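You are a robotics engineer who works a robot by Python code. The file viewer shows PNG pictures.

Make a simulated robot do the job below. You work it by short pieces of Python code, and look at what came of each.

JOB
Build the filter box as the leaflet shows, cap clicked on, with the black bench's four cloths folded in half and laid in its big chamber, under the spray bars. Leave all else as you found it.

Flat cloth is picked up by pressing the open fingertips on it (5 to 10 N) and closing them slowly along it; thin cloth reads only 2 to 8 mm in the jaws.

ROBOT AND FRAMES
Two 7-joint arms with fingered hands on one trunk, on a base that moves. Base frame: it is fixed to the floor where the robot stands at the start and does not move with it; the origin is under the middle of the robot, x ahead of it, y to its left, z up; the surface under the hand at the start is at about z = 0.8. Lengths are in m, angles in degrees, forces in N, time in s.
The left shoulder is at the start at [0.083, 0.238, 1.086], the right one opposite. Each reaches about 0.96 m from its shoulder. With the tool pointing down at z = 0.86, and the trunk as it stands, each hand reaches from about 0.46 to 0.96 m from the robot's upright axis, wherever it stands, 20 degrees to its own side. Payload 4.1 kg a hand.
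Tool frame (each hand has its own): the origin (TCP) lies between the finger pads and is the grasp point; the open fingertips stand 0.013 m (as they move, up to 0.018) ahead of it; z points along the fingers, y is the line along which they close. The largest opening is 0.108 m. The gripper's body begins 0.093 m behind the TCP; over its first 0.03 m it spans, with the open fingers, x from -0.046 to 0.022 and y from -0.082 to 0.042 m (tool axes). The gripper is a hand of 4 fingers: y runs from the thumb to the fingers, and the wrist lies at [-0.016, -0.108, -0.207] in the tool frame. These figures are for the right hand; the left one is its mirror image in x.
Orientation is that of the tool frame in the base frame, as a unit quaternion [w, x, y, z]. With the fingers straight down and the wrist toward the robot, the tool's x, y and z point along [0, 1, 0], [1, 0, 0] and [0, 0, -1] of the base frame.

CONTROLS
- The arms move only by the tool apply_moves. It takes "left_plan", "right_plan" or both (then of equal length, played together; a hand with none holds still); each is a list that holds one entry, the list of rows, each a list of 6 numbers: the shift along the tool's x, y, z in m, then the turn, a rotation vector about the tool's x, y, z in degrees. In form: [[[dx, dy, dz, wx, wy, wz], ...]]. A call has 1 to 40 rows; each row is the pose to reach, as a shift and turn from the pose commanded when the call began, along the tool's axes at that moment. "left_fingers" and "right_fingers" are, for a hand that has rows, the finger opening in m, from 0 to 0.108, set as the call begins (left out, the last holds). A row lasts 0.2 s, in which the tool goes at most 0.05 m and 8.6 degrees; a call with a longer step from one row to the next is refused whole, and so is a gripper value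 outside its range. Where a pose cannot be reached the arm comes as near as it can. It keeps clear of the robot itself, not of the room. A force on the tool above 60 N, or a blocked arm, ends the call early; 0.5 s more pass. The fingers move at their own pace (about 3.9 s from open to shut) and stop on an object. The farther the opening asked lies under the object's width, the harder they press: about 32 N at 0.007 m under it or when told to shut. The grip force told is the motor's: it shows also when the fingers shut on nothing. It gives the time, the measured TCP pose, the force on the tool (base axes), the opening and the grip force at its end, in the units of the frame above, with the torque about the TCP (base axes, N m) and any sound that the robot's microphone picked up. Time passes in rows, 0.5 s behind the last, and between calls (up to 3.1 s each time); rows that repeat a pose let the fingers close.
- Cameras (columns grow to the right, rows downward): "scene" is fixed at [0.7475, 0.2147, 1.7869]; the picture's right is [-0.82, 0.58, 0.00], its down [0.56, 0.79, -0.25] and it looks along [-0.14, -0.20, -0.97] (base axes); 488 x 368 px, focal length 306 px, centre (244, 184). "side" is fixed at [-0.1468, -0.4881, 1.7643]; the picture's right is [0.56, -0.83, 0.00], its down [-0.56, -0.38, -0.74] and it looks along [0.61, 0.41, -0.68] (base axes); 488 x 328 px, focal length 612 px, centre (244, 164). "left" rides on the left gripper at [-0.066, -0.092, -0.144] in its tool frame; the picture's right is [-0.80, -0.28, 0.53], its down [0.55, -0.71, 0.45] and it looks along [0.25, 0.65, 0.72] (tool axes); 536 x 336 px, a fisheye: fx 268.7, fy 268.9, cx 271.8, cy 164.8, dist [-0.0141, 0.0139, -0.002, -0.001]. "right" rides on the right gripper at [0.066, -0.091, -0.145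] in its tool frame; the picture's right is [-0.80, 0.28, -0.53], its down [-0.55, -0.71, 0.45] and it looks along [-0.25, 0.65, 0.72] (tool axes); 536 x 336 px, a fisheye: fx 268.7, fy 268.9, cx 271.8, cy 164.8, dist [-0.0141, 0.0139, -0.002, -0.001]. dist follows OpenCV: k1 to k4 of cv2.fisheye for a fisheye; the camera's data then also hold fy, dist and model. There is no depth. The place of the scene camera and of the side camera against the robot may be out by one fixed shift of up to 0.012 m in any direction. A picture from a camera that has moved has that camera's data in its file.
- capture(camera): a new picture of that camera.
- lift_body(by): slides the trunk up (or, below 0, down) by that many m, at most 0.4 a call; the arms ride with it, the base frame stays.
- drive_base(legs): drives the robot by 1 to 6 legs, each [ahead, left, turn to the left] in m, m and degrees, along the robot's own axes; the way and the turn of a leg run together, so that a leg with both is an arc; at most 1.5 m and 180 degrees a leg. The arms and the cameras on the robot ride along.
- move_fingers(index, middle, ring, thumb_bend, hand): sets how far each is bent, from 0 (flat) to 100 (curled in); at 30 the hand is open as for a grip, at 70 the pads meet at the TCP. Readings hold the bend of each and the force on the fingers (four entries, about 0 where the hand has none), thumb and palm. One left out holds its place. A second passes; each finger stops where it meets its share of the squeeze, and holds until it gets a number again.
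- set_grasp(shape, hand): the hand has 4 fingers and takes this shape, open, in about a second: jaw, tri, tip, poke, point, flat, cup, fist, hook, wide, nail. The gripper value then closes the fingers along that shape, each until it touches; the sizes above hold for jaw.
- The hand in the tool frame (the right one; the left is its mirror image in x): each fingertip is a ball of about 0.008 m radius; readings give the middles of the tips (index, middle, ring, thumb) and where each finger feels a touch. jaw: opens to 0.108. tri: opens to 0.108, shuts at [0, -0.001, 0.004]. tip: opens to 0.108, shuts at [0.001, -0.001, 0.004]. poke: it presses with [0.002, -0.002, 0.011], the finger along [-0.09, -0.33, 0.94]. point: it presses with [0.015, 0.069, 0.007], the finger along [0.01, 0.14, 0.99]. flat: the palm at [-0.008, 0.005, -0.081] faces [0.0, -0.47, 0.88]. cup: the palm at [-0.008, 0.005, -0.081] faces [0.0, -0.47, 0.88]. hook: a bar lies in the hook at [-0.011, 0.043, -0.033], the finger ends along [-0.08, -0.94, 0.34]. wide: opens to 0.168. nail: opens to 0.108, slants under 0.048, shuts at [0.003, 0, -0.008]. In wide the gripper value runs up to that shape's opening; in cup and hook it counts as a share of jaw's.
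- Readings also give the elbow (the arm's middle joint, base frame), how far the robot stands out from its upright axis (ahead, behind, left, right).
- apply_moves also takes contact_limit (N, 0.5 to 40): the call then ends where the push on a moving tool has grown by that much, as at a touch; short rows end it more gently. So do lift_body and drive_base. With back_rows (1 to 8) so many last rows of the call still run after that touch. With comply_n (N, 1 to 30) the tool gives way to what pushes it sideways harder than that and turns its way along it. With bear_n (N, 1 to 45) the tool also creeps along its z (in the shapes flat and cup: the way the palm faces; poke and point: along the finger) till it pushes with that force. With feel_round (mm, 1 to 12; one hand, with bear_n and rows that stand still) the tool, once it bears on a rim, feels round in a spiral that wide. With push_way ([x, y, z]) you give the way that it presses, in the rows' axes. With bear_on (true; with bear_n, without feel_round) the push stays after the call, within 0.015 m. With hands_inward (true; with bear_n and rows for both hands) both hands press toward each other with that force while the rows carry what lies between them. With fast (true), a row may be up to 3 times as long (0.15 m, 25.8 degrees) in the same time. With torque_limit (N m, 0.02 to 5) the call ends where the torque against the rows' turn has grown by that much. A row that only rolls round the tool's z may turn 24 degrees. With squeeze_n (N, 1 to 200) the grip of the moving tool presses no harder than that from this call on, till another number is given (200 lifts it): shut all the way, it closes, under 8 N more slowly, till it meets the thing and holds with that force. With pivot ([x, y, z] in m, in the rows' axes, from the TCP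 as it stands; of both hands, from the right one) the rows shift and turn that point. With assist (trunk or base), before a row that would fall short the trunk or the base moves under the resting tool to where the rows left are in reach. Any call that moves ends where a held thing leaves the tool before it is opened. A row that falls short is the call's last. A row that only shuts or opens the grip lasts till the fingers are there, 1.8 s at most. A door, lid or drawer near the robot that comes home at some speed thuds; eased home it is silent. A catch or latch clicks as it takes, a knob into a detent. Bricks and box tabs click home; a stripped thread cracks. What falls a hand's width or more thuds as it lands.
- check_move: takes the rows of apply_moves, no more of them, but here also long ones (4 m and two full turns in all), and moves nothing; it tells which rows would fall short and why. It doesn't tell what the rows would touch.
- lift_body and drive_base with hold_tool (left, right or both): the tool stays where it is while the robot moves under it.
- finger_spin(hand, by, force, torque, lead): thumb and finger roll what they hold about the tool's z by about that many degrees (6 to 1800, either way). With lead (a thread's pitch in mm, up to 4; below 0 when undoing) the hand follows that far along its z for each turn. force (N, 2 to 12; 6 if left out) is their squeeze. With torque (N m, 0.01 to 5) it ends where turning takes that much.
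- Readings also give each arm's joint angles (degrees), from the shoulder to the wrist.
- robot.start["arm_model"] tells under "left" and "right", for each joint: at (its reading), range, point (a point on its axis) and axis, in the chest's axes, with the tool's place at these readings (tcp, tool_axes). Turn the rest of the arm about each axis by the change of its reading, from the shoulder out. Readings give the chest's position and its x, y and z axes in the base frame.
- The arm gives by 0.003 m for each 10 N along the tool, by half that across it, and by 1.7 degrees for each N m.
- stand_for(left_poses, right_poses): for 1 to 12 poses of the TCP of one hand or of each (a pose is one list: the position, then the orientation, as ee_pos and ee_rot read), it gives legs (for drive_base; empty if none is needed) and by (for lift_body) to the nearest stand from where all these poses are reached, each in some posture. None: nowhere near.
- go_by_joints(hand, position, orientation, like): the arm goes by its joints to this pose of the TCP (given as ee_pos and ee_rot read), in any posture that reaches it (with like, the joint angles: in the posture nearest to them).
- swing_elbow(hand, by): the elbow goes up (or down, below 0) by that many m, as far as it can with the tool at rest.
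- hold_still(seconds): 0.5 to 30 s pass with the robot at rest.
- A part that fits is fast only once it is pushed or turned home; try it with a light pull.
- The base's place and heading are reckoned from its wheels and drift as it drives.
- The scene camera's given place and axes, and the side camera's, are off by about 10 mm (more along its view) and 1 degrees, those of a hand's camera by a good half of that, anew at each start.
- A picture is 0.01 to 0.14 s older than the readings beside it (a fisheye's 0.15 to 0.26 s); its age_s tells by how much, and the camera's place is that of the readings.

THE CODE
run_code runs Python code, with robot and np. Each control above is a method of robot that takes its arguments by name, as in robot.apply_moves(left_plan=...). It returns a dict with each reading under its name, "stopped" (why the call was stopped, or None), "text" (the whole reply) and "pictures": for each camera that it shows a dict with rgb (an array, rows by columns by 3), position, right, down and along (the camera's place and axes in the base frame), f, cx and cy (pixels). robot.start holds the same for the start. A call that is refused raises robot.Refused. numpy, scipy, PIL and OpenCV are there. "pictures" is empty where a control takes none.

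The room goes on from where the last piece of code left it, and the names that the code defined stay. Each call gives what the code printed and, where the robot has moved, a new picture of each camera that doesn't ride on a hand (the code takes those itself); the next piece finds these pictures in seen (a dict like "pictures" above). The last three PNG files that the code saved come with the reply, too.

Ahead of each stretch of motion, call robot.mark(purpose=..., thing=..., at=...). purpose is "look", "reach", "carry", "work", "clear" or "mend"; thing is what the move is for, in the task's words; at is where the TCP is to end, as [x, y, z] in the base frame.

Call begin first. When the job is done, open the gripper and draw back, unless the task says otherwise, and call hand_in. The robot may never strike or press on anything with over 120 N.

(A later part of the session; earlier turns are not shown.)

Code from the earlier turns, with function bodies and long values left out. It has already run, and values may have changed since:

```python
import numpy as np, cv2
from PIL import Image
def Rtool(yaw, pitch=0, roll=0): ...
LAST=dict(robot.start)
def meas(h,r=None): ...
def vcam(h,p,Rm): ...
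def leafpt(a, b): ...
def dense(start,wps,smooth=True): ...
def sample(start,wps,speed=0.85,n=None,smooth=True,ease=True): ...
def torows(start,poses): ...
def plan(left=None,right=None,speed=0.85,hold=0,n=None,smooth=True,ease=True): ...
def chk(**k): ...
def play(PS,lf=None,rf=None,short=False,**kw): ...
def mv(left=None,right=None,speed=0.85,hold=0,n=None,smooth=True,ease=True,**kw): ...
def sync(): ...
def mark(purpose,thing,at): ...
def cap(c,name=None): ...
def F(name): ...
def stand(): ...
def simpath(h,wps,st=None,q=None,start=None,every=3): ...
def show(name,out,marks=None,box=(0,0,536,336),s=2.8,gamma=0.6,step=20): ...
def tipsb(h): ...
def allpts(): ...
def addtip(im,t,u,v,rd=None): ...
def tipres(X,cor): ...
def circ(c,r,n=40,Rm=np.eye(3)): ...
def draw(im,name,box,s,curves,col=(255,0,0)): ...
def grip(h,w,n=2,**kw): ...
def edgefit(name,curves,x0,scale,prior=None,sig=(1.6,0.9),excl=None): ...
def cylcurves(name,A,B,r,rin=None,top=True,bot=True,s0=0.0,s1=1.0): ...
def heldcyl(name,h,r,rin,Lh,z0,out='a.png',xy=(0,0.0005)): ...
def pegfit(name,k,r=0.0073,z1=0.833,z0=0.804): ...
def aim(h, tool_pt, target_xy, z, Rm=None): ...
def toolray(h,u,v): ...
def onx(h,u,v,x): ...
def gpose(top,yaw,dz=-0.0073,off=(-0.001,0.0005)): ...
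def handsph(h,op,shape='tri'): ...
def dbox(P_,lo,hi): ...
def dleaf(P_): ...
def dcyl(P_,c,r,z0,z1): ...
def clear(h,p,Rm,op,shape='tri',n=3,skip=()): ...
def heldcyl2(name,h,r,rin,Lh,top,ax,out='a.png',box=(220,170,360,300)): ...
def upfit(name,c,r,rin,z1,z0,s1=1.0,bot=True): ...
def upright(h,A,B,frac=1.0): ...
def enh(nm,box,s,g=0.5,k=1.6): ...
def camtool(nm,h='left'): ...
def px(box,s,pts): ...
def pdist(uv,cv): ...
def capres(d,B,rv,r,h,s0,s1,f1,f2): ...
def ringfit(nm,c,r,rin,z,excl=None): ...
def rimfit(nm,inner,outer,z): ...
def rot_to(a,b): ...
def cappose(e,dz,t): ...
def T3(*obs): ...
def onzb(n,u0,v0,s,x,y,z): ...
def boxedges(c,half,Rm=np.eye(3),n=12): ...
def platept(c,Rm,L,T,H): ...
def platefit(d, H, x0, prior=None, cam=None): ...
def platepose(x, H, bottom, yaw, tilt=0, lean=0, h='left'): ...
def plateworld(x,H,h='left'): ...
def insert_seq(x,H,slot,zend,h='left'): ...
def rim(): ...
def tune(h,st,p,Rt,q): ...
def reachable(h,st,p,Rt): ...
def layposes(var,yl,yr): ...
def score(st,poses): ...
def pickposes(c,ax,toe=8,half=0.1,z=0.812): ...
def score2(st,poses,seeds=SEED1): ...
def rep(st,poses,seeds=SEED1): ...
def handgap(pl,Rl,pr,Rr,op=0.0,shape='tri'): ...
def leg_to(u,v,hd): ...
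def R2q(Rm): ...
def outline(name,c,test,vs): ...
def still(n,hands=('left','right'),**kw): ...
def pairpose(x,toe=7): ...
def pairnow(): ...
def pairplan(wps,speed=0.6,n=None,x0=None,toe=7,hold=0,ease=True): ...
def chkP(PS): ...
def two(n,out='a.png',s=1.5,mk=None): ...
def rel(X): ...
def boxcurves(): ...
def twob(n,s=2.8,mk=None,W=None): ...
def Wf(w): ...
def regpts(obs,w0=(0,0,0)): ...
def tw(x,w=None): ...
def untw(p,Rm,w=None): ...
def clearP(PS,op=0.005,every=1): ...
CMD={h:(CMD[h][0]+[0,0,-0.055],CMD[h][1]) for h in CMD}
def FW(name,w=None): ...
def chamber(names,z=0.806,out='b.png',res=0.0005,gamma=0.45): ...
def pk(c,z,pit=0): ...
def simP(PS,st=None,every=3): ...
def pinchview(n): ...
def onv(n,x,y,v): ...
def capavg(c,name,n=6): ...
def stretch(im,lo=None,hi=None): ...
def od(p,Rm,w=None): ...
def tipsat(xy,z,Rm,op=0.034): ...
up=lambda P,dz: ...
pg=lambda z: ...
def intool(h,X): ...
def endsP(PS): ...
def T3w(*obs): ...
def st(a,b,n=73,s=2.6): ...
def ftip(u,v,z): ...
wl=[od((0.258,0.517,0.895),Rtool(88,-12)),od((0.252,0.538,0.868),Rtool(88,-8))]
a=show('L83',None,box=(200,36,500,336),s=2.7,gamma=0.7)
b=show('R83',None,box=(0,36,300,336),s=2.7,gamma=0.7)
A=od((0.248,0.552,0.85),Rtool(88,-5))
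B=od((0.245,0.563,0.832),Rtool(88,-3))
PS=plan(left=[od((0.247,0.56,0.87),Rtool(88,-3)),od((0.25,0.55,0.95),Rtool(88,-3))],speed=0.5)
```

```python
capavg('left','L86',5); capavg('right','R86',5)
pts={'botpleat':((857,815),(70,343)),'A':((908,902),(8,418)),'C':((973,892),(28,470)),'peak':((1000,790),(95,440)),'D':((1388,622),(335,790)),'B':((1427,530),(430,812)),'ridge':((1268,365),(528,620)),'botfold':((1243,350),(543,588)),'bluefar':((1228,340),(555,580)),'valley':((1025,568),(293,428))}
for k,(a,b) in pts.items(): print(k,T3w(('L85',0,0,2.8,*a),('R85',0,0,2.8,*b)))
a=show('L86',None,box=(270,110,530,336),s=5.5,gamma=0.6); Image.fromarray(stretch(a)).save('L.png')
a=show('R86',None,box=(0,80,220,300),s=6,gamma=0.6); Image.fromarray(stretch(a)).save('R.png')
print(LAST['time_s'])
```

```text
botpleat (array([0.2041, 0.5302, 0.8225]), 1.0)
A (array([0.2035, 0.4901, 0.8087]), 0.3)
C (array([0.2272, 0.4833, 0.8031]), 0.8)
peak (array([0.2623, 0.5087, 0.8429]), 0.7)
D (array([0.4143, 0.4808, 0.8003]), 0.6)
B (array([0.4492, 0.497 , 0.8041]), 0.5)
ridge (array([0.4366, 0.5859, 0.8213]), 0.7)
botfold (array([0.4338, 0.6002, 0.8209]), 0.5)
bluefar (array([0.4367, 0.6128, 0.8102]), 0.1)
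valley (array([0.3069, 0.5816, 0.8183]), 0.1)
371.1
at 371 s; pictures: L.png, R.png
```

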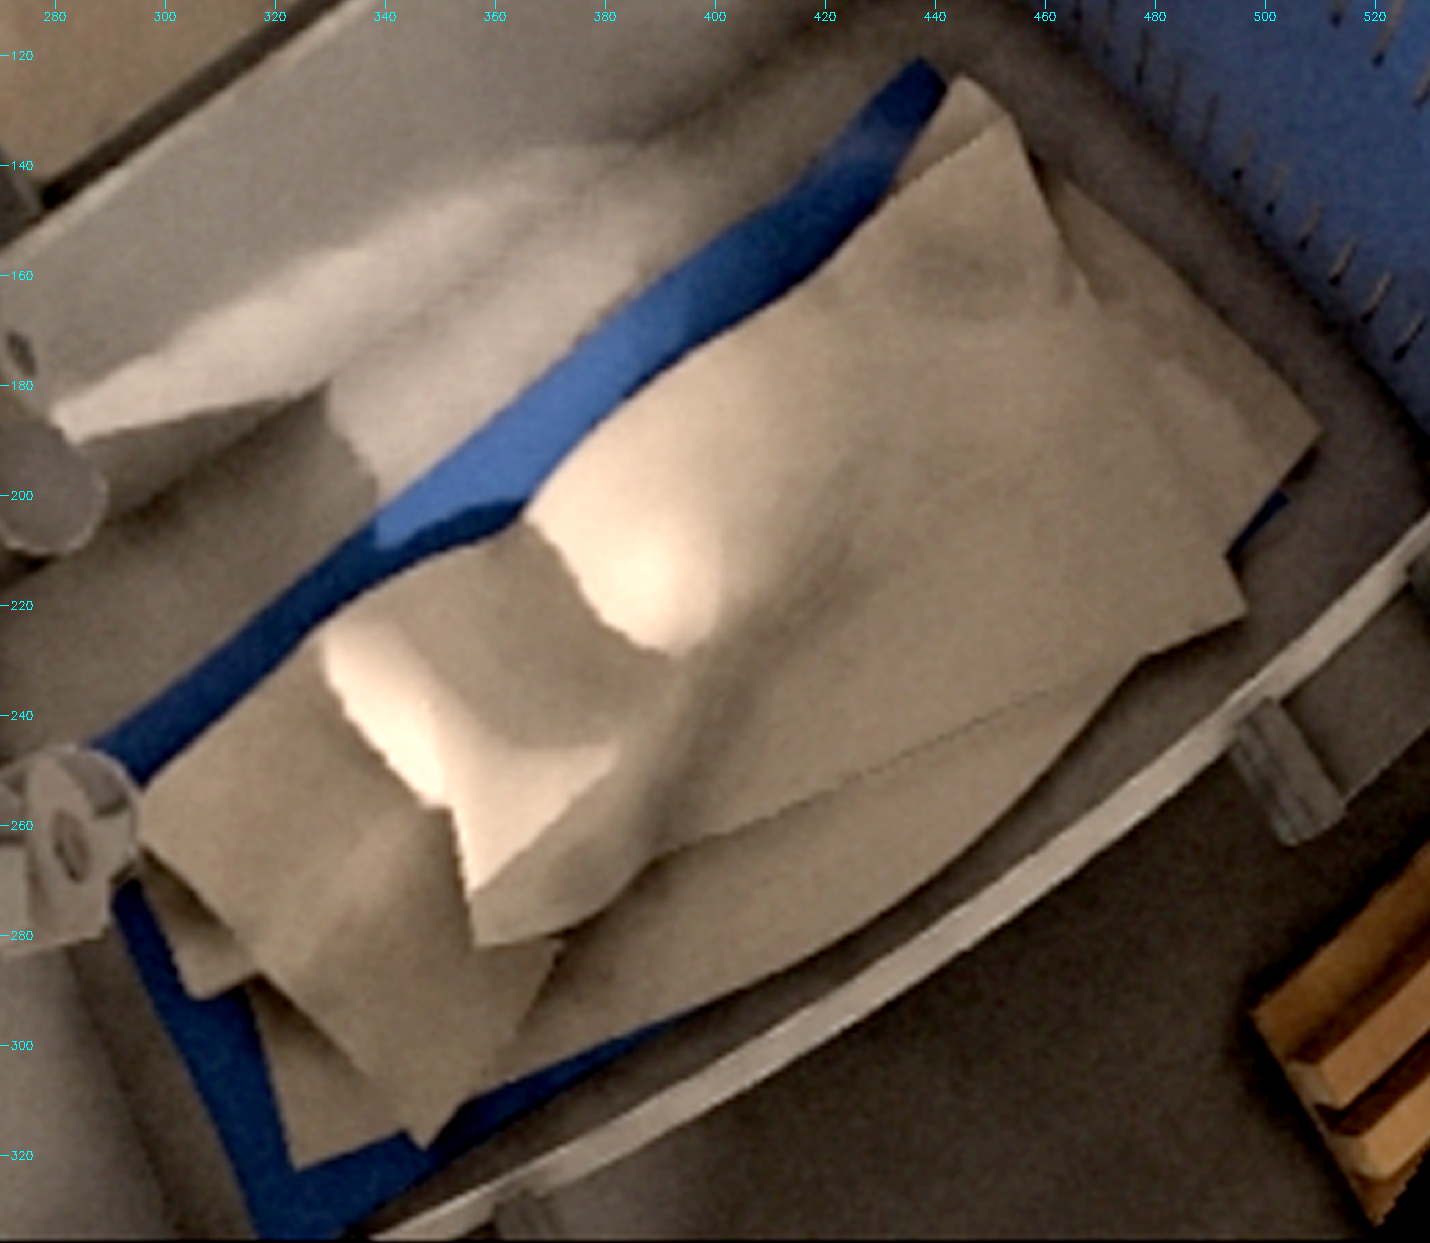

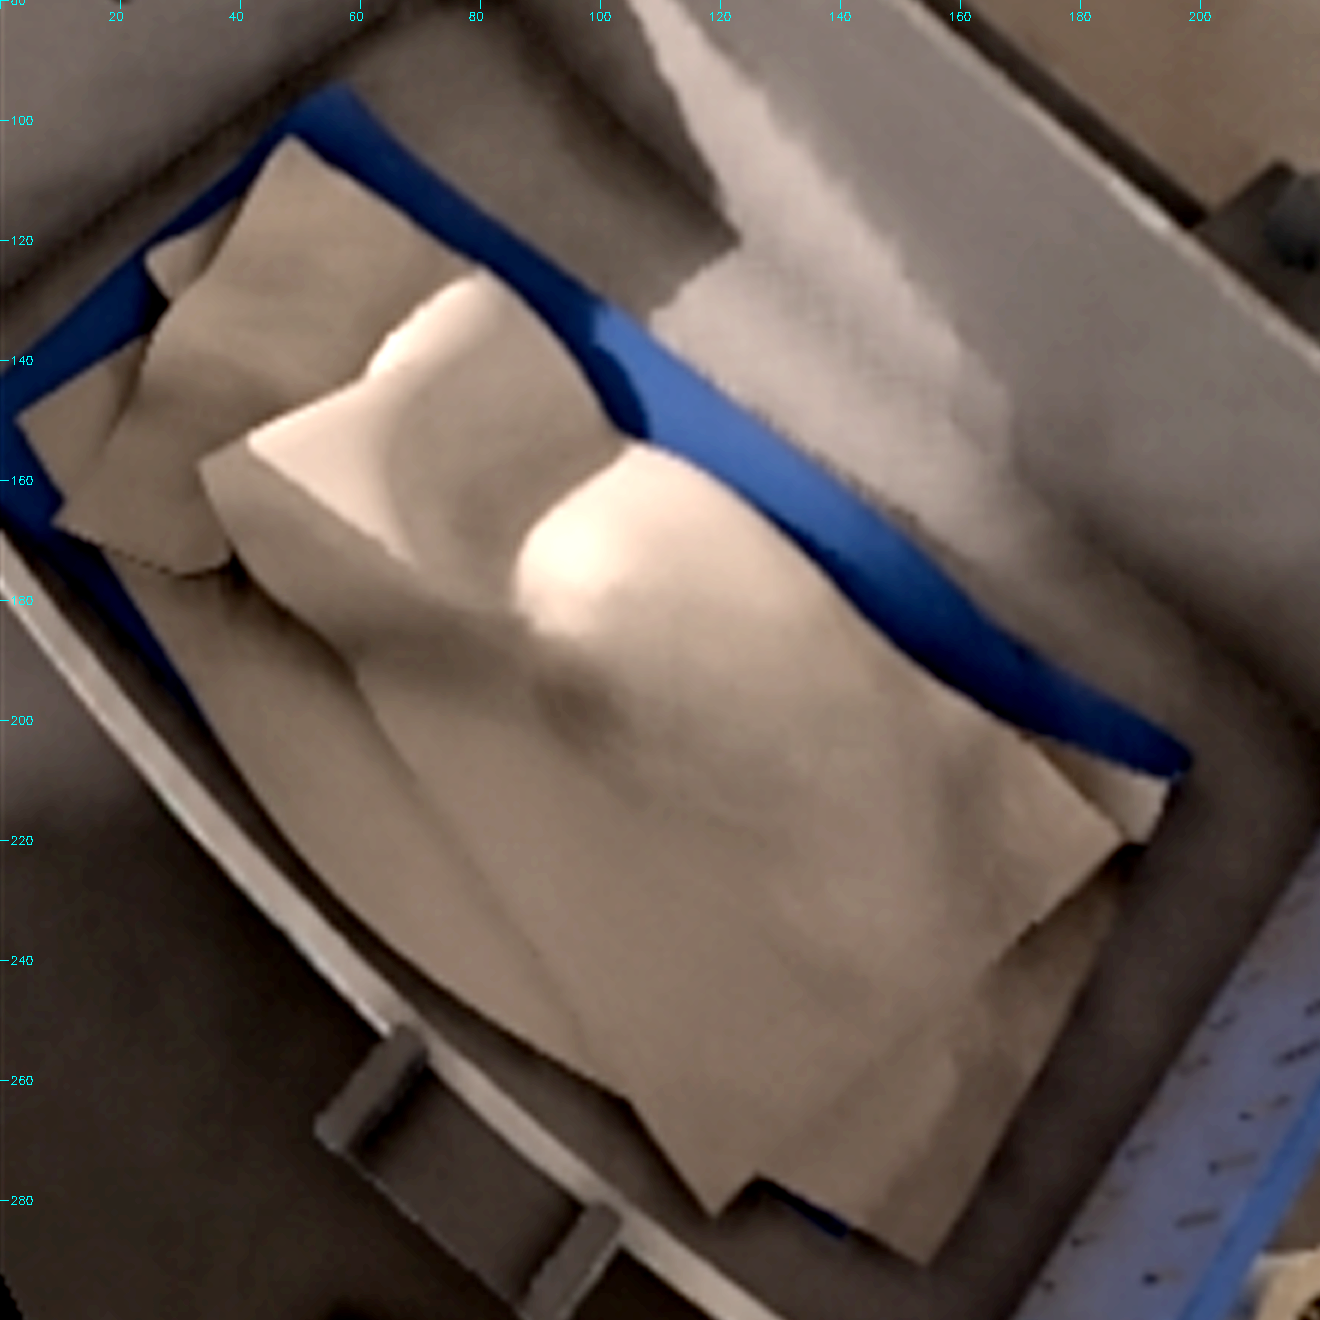

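```python
print(pairnow(), stand())
for pit in (0,3,6):
  for op in (0.03,0.036):
    x=(0.3165,0.572,0.821,94,pit,0.0955); P=pairpose(x)
    print(pit,op,[clear(h,*P[h],op,n=2,skip=('bench',)) for h in P], handgap(*P['left'],*P['right'],op))
x=(0.32,0.583,0.83,90,0,0.0955); P=pairpose(x); print('ref',[clear(h,*P[h],0.024,n=2,skip=('bench',)) for h in P], handgap(*P['left'],*P['right'],0.024))
for x in [(0.3165,0.56,0.85,94,0,0.097),(0.318,0.535,0.885,92,0,0.097),(0.32,0.51,0.915,91,0,0.097),(0.32,0.495,0.935,90,0,0.097),(0.32,0.495,0.915,90,0,0.097)]:
    P=pairpose(x); print(x,[clear(h,*P[h],0.0,n=1,skip=('bench',)) for h in P])
print(LAST['left_joint angles'],LAST['right_joint angles'])
```

```text
[ 0.37001809  0.54867721  0.96       92.23938016 -1.7450406   0.11082504] (np.float64(-0.09837427344991673), np.float64(0.00034974733881461387), 51.2, 0.26480000000000015)
0 0.03 [[(0.0058, 'boxN', 'palm'), (0.0124, 'boxL', 'middle')], [(-0.0014, 'boxL', 'middle'), (0.0065, 'manif', 'middle')]] (np.float64(0.0347), 'cam', 'cam')
0 0.036 [[(0.0058, 'boxN', 'palm'), (0.0112, 'boxL', 'middle')], [(-0.0026, 'boxL', 'middle'), (0.0055, 'manif', 'middle')]] (np.float64(0.0347), 'cam', 'cam')
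3 0.03 [[(0.0065, 'boxN', 'palm'), (0.0145, 'boxL', 'middle')], [(0.0007, 'boxL', 'middle'), (0.0066, 'manif', 'middle')]] (np.float64(0.0347), 'cam', 'cam')
3 0.036 [[(0.0065, 'boxN', 'palm'), (0.0133, 'boxL', 'middle')], [(-0.0005, 'boxL', 'middle'), (0.0055, 'manif', 'middle')]] (np.float64(0.0347), 'cam', 'cam')
6 0.03 [[(0.007, 'boxN', 'palm'), (0.0155, 'cradles', 'cam')], [(0.0029, 'boxL', 'middle'), (0.0077, 'manif', 'middle')]] (np.float64(0.0347), 'cam', 'cam')
6 0.036 [[(0.007, 'boxN', 'palm'), (0.0155, 'boxL', 'middle')], [(0.0017, 'boxL', 'middle'), (0.0065, 'manif', 'middle')]] (np.float64(0.0347), 'cam', 'cam')
ref [[(-0.0043, 'boxL', 'middle'), (-0.0002, 'manif', 'middle')], [(-0.0043, 'boxL', 'middle'), (-0.0002, 'manif', 'middle')]] (np.float64(0.0347), 'cam', 'cam')
(0.3165, 0.56, 0.85, 94, 0, 0.097) [[(0.0074, 'boxN', 'ring')], [(0.0167, 'boxL', 'middle')]]
(0.318, 0.535, 0.885, 92, 0, 0.097) [[(0.0228, 'boxN', 'ring')], [(0.023, 'blueIn', 'ring')]]
(0.32, 0.51, 0.915, 91, 0, 0.097) [[(0.0155, 'cradles', 'thumb')], [(0.019, 'cradles', 'thumb')]]
(0.32, 0.495, 0.935, 90, 0, 0.097) [[(0.0179, 'cradles', 'thumb')], [(0.0186, 'cradles', 'thumb')]]
(0.32, 0.495, 0.915, 90, 0, 0.097) [[(0.0068, 'cradles', 'thumb')], [(0.008, 'cradles', 'thumb')]]
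[44.1, 16.6, -55.5, 93.0, 11.5, -106.2, 96.3] [51.0, 21.5, -33.2, 68.3, 51.6, -63.8, -11.5]
at 371 s; pictures: none, as the robot has not moved
```

```python
mark('mend','gray cloth',(0.3165,0.572,0.821))
P1=pairpose(tw((0.3175,0.56,0.925,94,3,0.0965))); P2=pairpose(tw((0.3175,0.568,0.87,94,3,0.0955))); P3=pairpose(tw((0.3175,0.572,0.84,94,3,0.0955)))
PS=plan(left=[P1['left'],P2['left'],P3['left']],right=[P1['right'],P2['right'],P3['right']],speed=0.55)
clearP(PS,0.036); chkP(PS)
r=play(PS,lf=0.036,rf=0.036,short=True)
r=play(pairplan([tw((0.3175,0.572,0.8215,94,3,0.0955))],n=3),contact_limit=8)
two(87)
print(untw(*meas('left'))[0],untw(*meas('right'))[0])
show('L87','L.png'); show('R87','R.png')
```

```text
4 [0.222 0.56  0.88 ] [(0.0199, 'boxN', 'ring'), (0.0153, 'manif', 'middle')]
5 [0.222 0.563 0.861] [(0.0103, 'boxN', 'ring'), (0.005, 'boxL', 'middle')]
6 [0.222 0.564 0.847] [(0.0099, 'boxN', 'ring'), (0.0006, 'boxL', 'middle')]
7 [0.222 0.565 0.84 ] [(0.0097, 'boxN', 'ring'), (-0.0005, 'boxL', 'middle')]
8 rows: every row is in reach
left 
t 373.2 stopped: None
  TEXT: left joints allow a turn about the tool's z of: [100.0, -60.0] | right joints allow a turn about the tool's z of: [20.0, -20.0]
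  left p [0.2325 0.5587 0.841 ] yaw 86.4 z [-0.003  0.06  -0.998] F [ 0.7 -1.5  0.4] T [ 0.16 -0.06  0.2 ] open 0.0361 grip 0.1 [0.0, 0.1, 0.1, 0.0, 0.0, 0.0]
  right p [0.422 0.571 0.84 ] yaw 100.4 z [-0.005  0.061 -0.998] F [-0.   1.2  1.4] T [-0.12 -0.07  0.17] open 0.0357 grip 0.0 [0.0, 0.1, 0.0, 0.0, 0.0, 0.1]
t 374.4 stopped: None
  TEXT: left joints allow a turn about the tool's z of: [170.0, -60.0] | right joints allow a turn about the tool's z of: [20.0, -10.0]
  left p [0.2321 0.5583 0.8232] yaw 86.4 z [-0.001  0.061 -0.998] F [-0.3  0.4  1.2] T [-0.04 -0.2   0.  ] open 0.0361 grip 0.1 [0.1, 0.0, 0.0, 0.0, 0.1, 0.0]
    q [37.3, 17.4, -65.5, 80.5, 1.3, -89.3, 102.8] elbow [-0.129  0.441  1.059] tips [[-0.0101, 0.0262, 0.0037], [0.009, 0.0266, 0.0041], [0.027, -0.008, -0.0598], [0.0019, -0.0259, 0.0033]] chest z 1.3465
  right p [0.4226 0.5712 0.8225] yaw 100.3 z [-0.005  0.063 -0.998] F [1.2 0.8 3.1] T [-0.04  0.13  0.17] open 0.0357 grip 0.1 [0.0, 0.0, 0.0, 0.0, 0.0, 0.1]
    q [47.5, 10.9, -37.7, 48.9, 53.4, -44.5, -25.2] elbow [0.334 0.142 1.109] tips [[0.0095, 0.0248, 0.0042], [-0.01, 0.0247, 0.0046], [-0.0259, -0.0081, -0.0599], [-0.0018, -0.0248, 0.0034]] chest z 1.3465
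[0.22229777 0.56370382 0.8232    ] [0.41260117 0.5782277  0.8225    ]
at 374 s; pictures: scene, side, a.png, L.png, R.png
```

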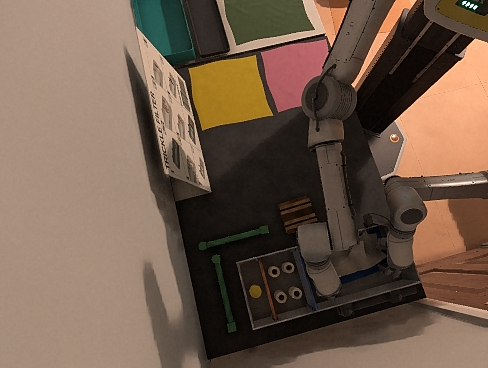

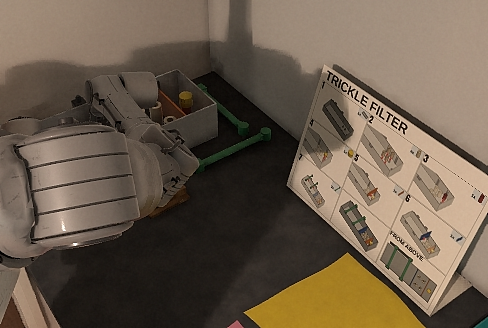

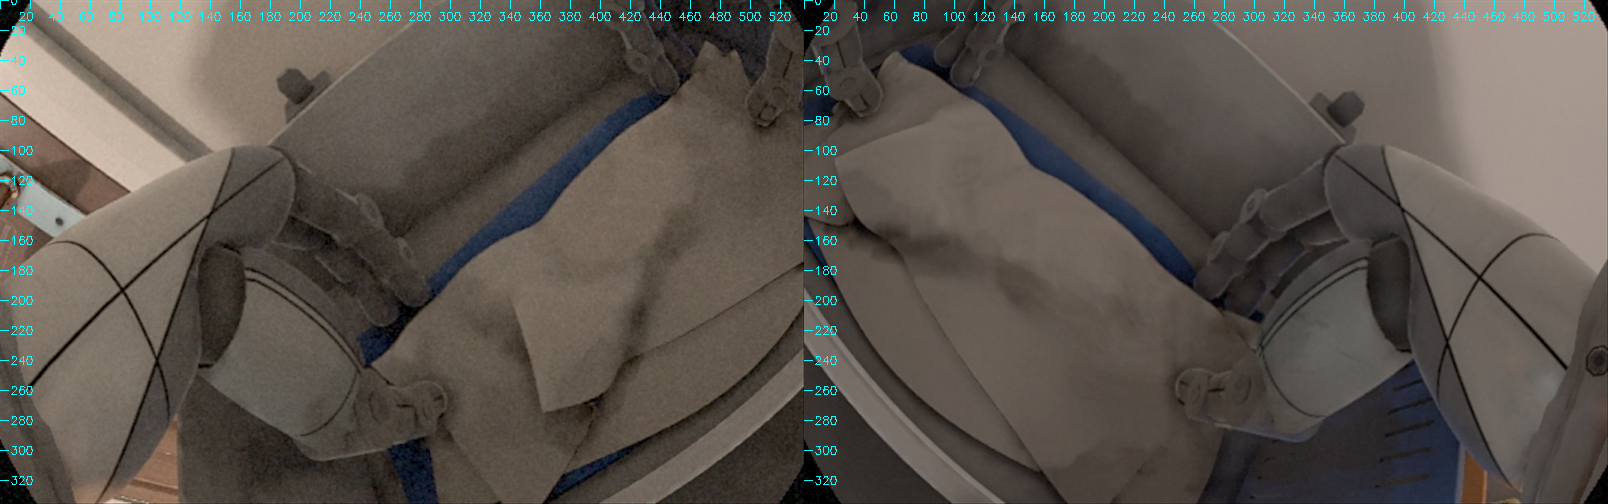

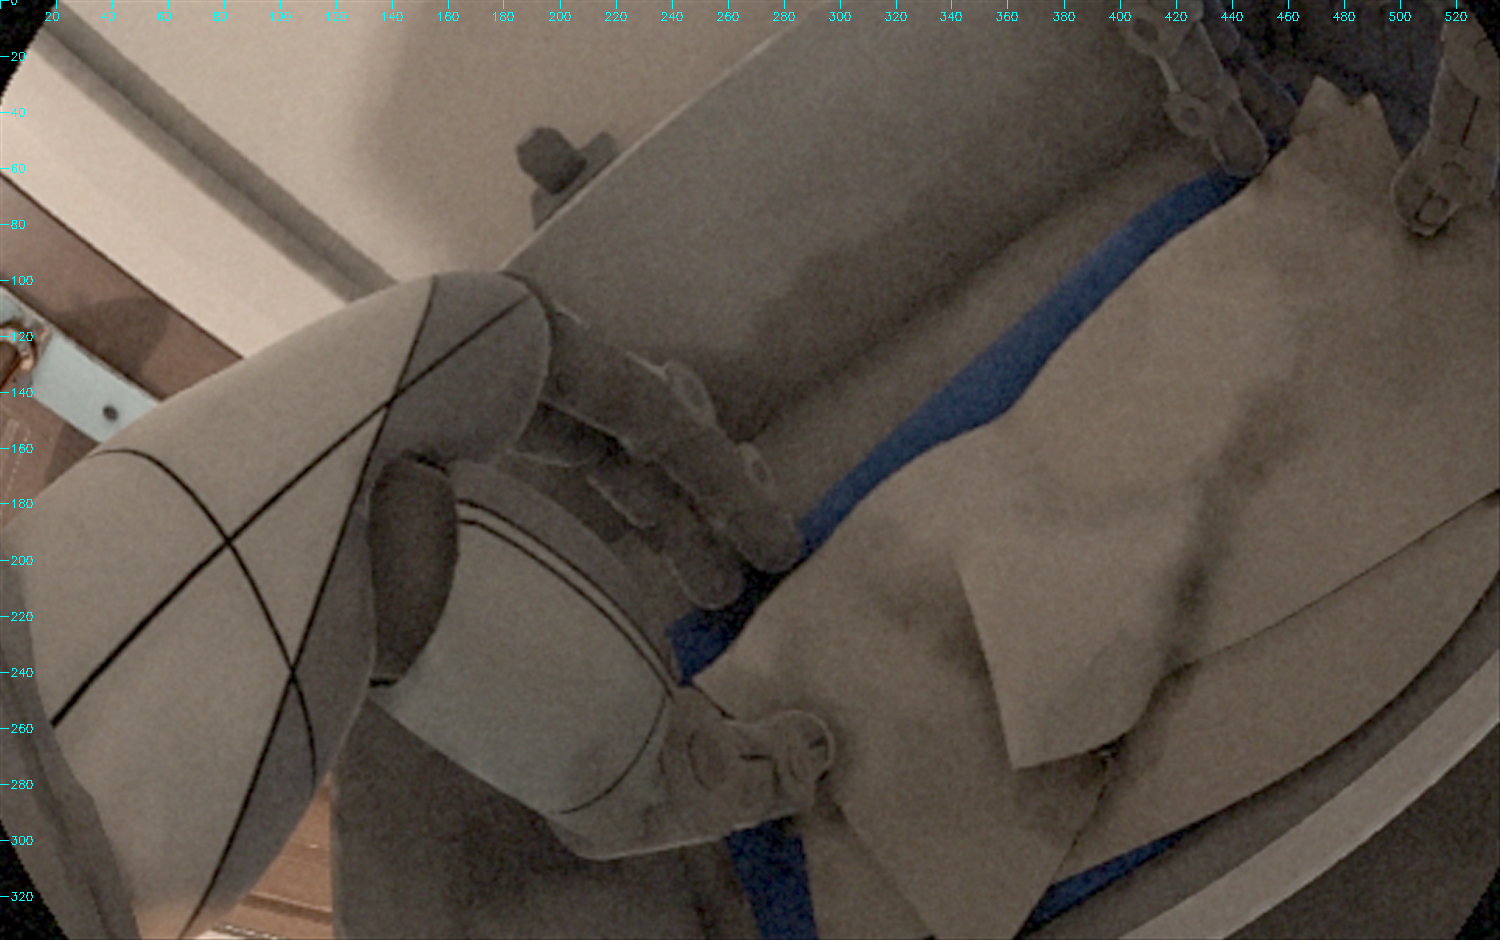

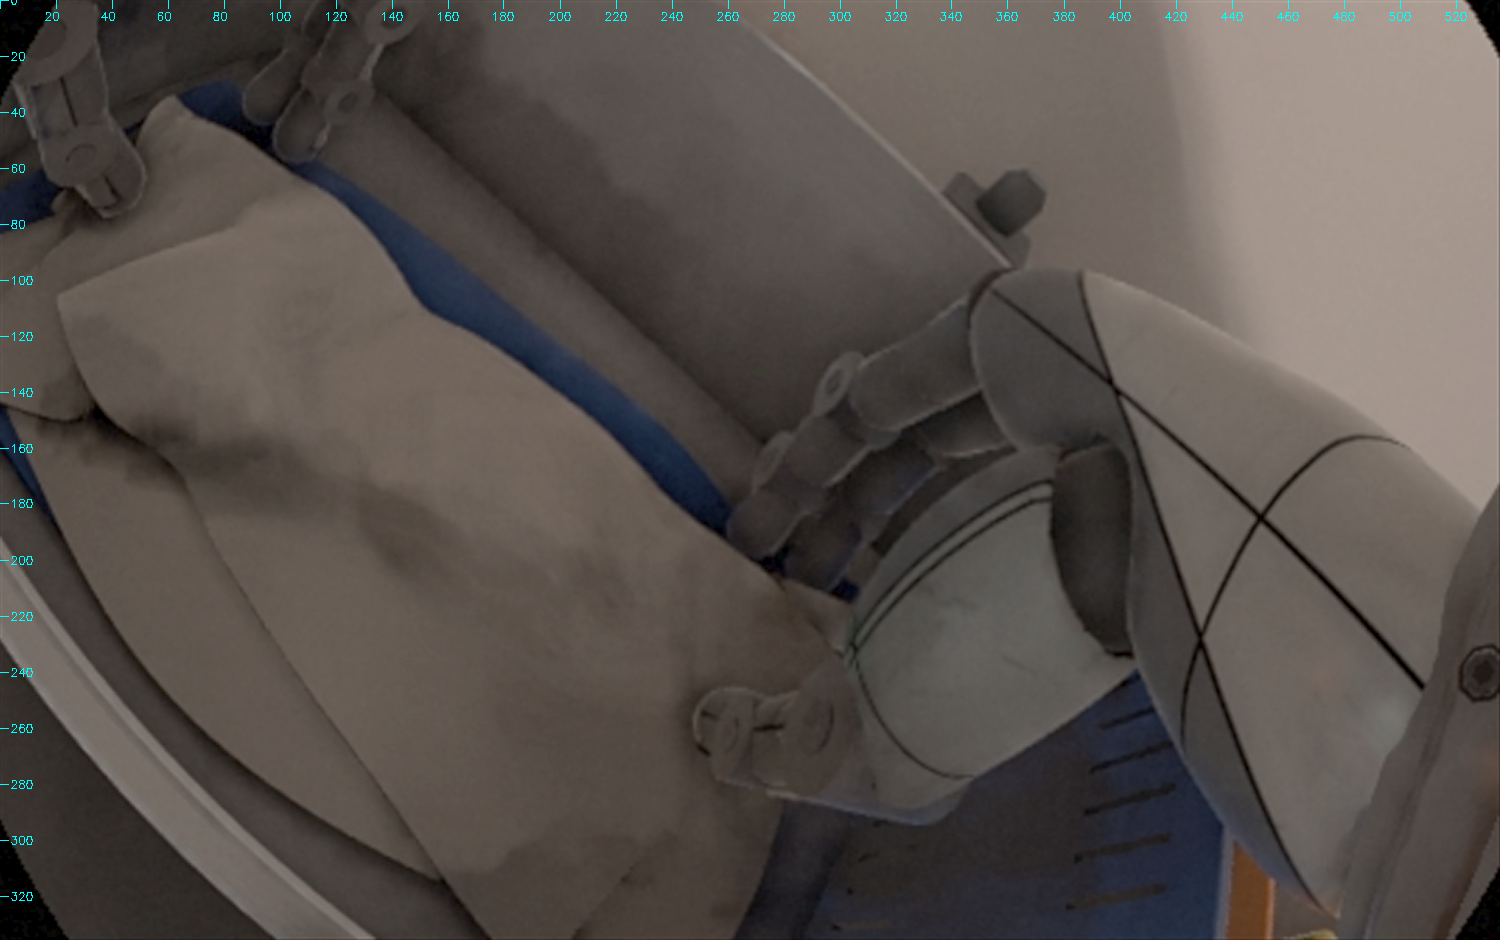

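```python
mark('mend','gray cloth',(0.3175,0.562,0.85))
PS=pairplan([tw((0.3175,0.572,0.8195,94,3,0.0955))],n=1,hold=6)
r=play(PS,lf=0.0,rf=0.0,squeeze_n=7.5)
if max(LAST['left_opening'],LAST['right_opening'])>0.01: r=still(3)
r=play(pairplan([tw((0.3175,0.562,0.852,94,1,0.0965))],n=4))
two(88); show('L88','L.png'); show('R88','R.png')
```

```text
t 376.4 stopped: None
  TEXT: left joints allow a turn about the tool's z of: [170.0, -60.0] | right joints allow a turn about the tool's z of: [20.0, -10.0]
  left p [0.2322 0.5583 0.8232] yaw 86.4 z [-0.     0.057 -0.998] F [-0.1 -0.5  4.3] T [-0.1  -0.2   0.02] open 0.0 grip 7.6 [0.0, 0.0, 0.0, 0.0, 0.1, 0.0]
    q [37.3, 17.3, -65.4, 80.3, 1.4, -89.1, 102.7] elbow [-0.129  0.441  1.059] tips [[-0.0098, 0.0007, 0.0045], [0.0096, 0.0032, 0.0058], [0.027, -0.008, -0.0598], [-0.0003, -0.0136, 0.0043]] chest z 1.3464
  right p [0.4225 0.5724 0.8227] yaw 100.4 z [-0.003  0.063 -0.998] F [1.  1.2 5. ] T [0.15 0.22 0.17] open 0.0 grip 1.9 [0.0, 0.1, 0.1, 0.1, 0.0, 0.0]
    q [47.9, 10.7, -37.7, 48.2, 53.8, -44.2, -25.7] elbow [0.333 0.145 1.11 ] tips [[0.0099, 0.0014, 0.0033], [-0.0092, 0.0056, 0.0049], [-0.0259, -0.0081, -0.0599], [0.0001, -0.0138, 0.0043]] chest z 1.3464
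t 378.0 stopped: None
  TEXT: left joints allow a turn about the tool's z of: [100.0, -60.0] | right joints allow a turn about the tool's z of: [20.0, -20.0]
  left p [0.2307 0.5493 0.8529] yaw 86.5 z [-0.     0.028 -1.   ] F [ 0.4 -0.6 -1.6] T [ 0.25 -0.16  0.06] open 0.0 grip 7.5 [0.0, 0.1, 0.1, 0.1, 0.0, 0.0]
    q [37.2, 18.2, -62.7, 86.5, 2.9, -94.2, 100.5] elbow [-0.133  0.446  1.061] tips [[-0.0085, 0.0, 0.0031], [0.0103, 0.002, 0.0041], [0.0266, -0.0034, -0.0709], [0.0002, -0.0119, 0.0043]] chest z 1.3463
  right p [0.4237 0.561  0.852 ] yaw 100.3 z [-0.001  0.027 -1.   ] F [-0.4  1.3 -0.7] T [-0.04  0.09  0.19] open 0.0 grip 7.6 [0.1, 0.1, 0.1, 0.0, 0.0, 0.0]
    q [46.3, 13.8, -37.5, 57.9, 49.9, -51.2, -19.0] elbow [0.348 0.127 1.106] tips [[0.0099, 0.0014, 0.0033], [-0.0104, 0.0033, 0.0053], [-0.027, -0.0043, -0.0713], [-0.0009, -0.0127, 0.0038]] chest z 1.3463
at 378 s; pictures: scene, side, a.png, L.png, R.png
```

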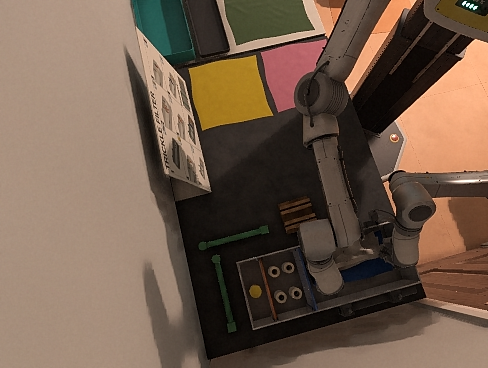

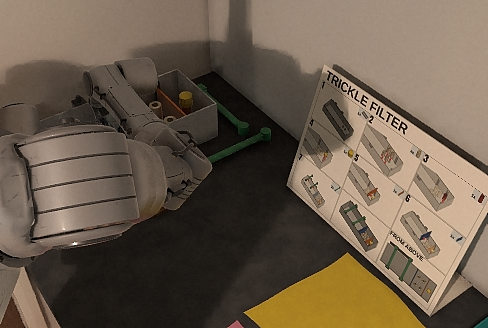

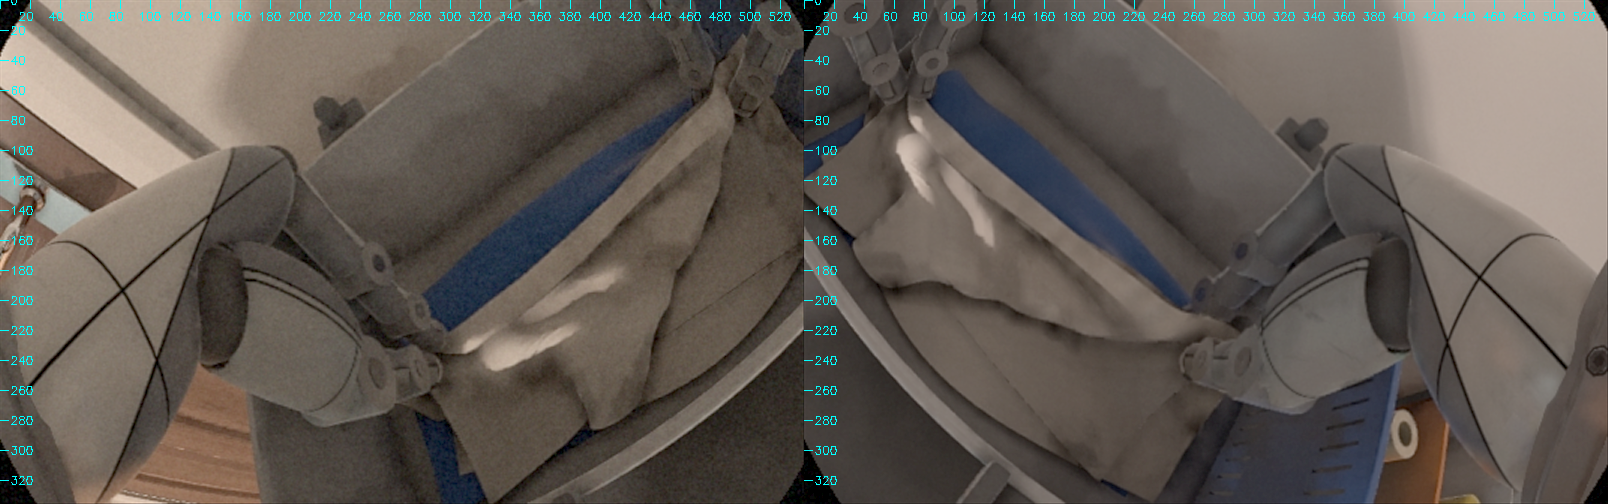

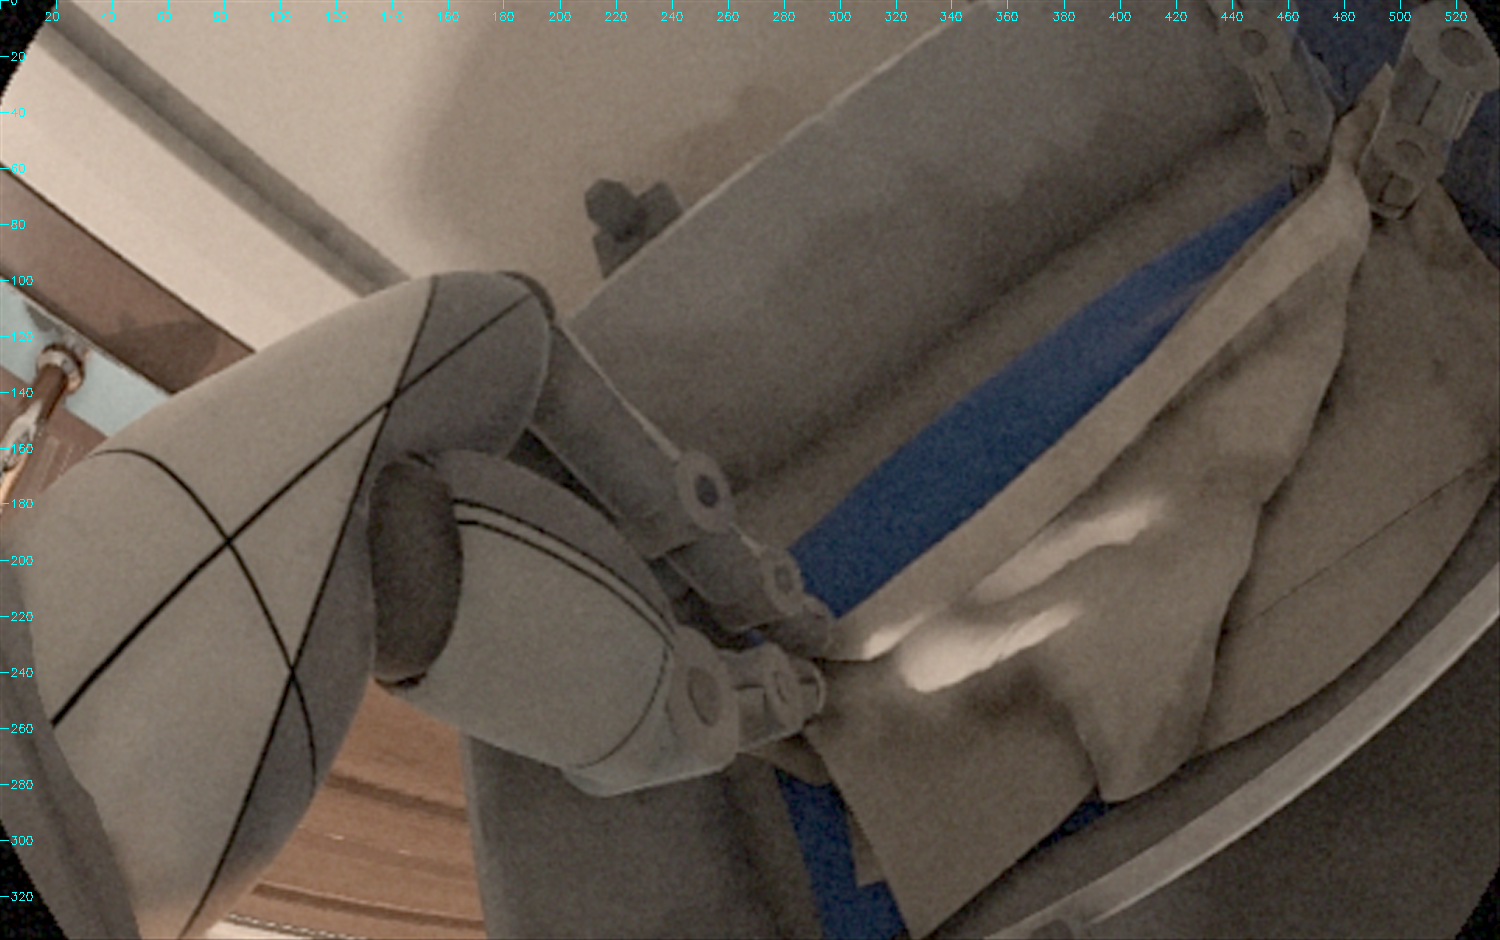

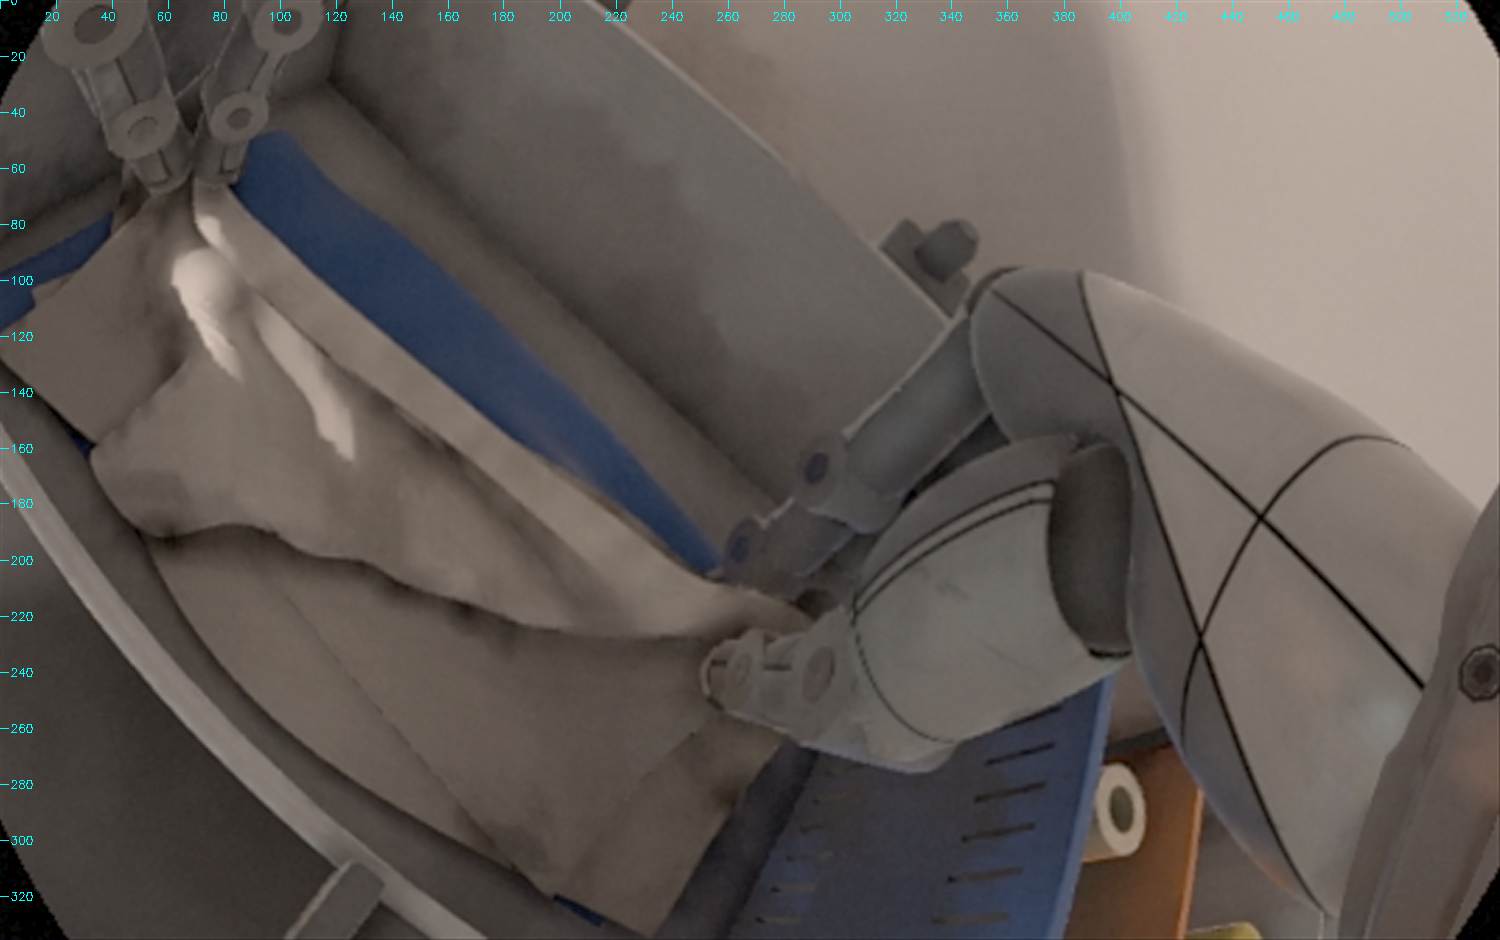

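```python
mark('mend','gray cloth',(0.322,0.50,0.945))
PS=pairplan([tw((0.319,0.535,0.895,92,0,0.0965)),tw((0.322,0.505,0.945,90,0,0.0965))],speed=0.45)
r=play(PS,short=True)
two(89); show('L89','L.png'); show('R89','R.png')
```

```text
t 380.1 stopped: None
  TEXT: left joints allow a turn about the tool's z of: [280.0, -10.0] | right joints allow a turn about the tool's z of: [20.0, -70.0]
  left p [0.235  0.4987 0.9452] yaw 82.6 z [ 0.006  0.015 -1.   ] F [ 0.7  0.9 -2.5] T [ 0.12  0.01 -0.06] open 0.0 grip 7.6 [0.1, 0.0, 0.0, 0.0, 0.1, 0.1]
  right p [0.4279 0.4974 0.945 ] yaw 96.3 z [-0.001  0.006 -1.   ] F [ 0.4  0.5 -1.8] T [0.18 0.29 0.09] open 0.0 grip 8.1 [0.0, 0.1, 0.1, 0.0, 0.0, 0.1]
at 381 s; pictures: scene, side, a.png, L.png, R.png
```

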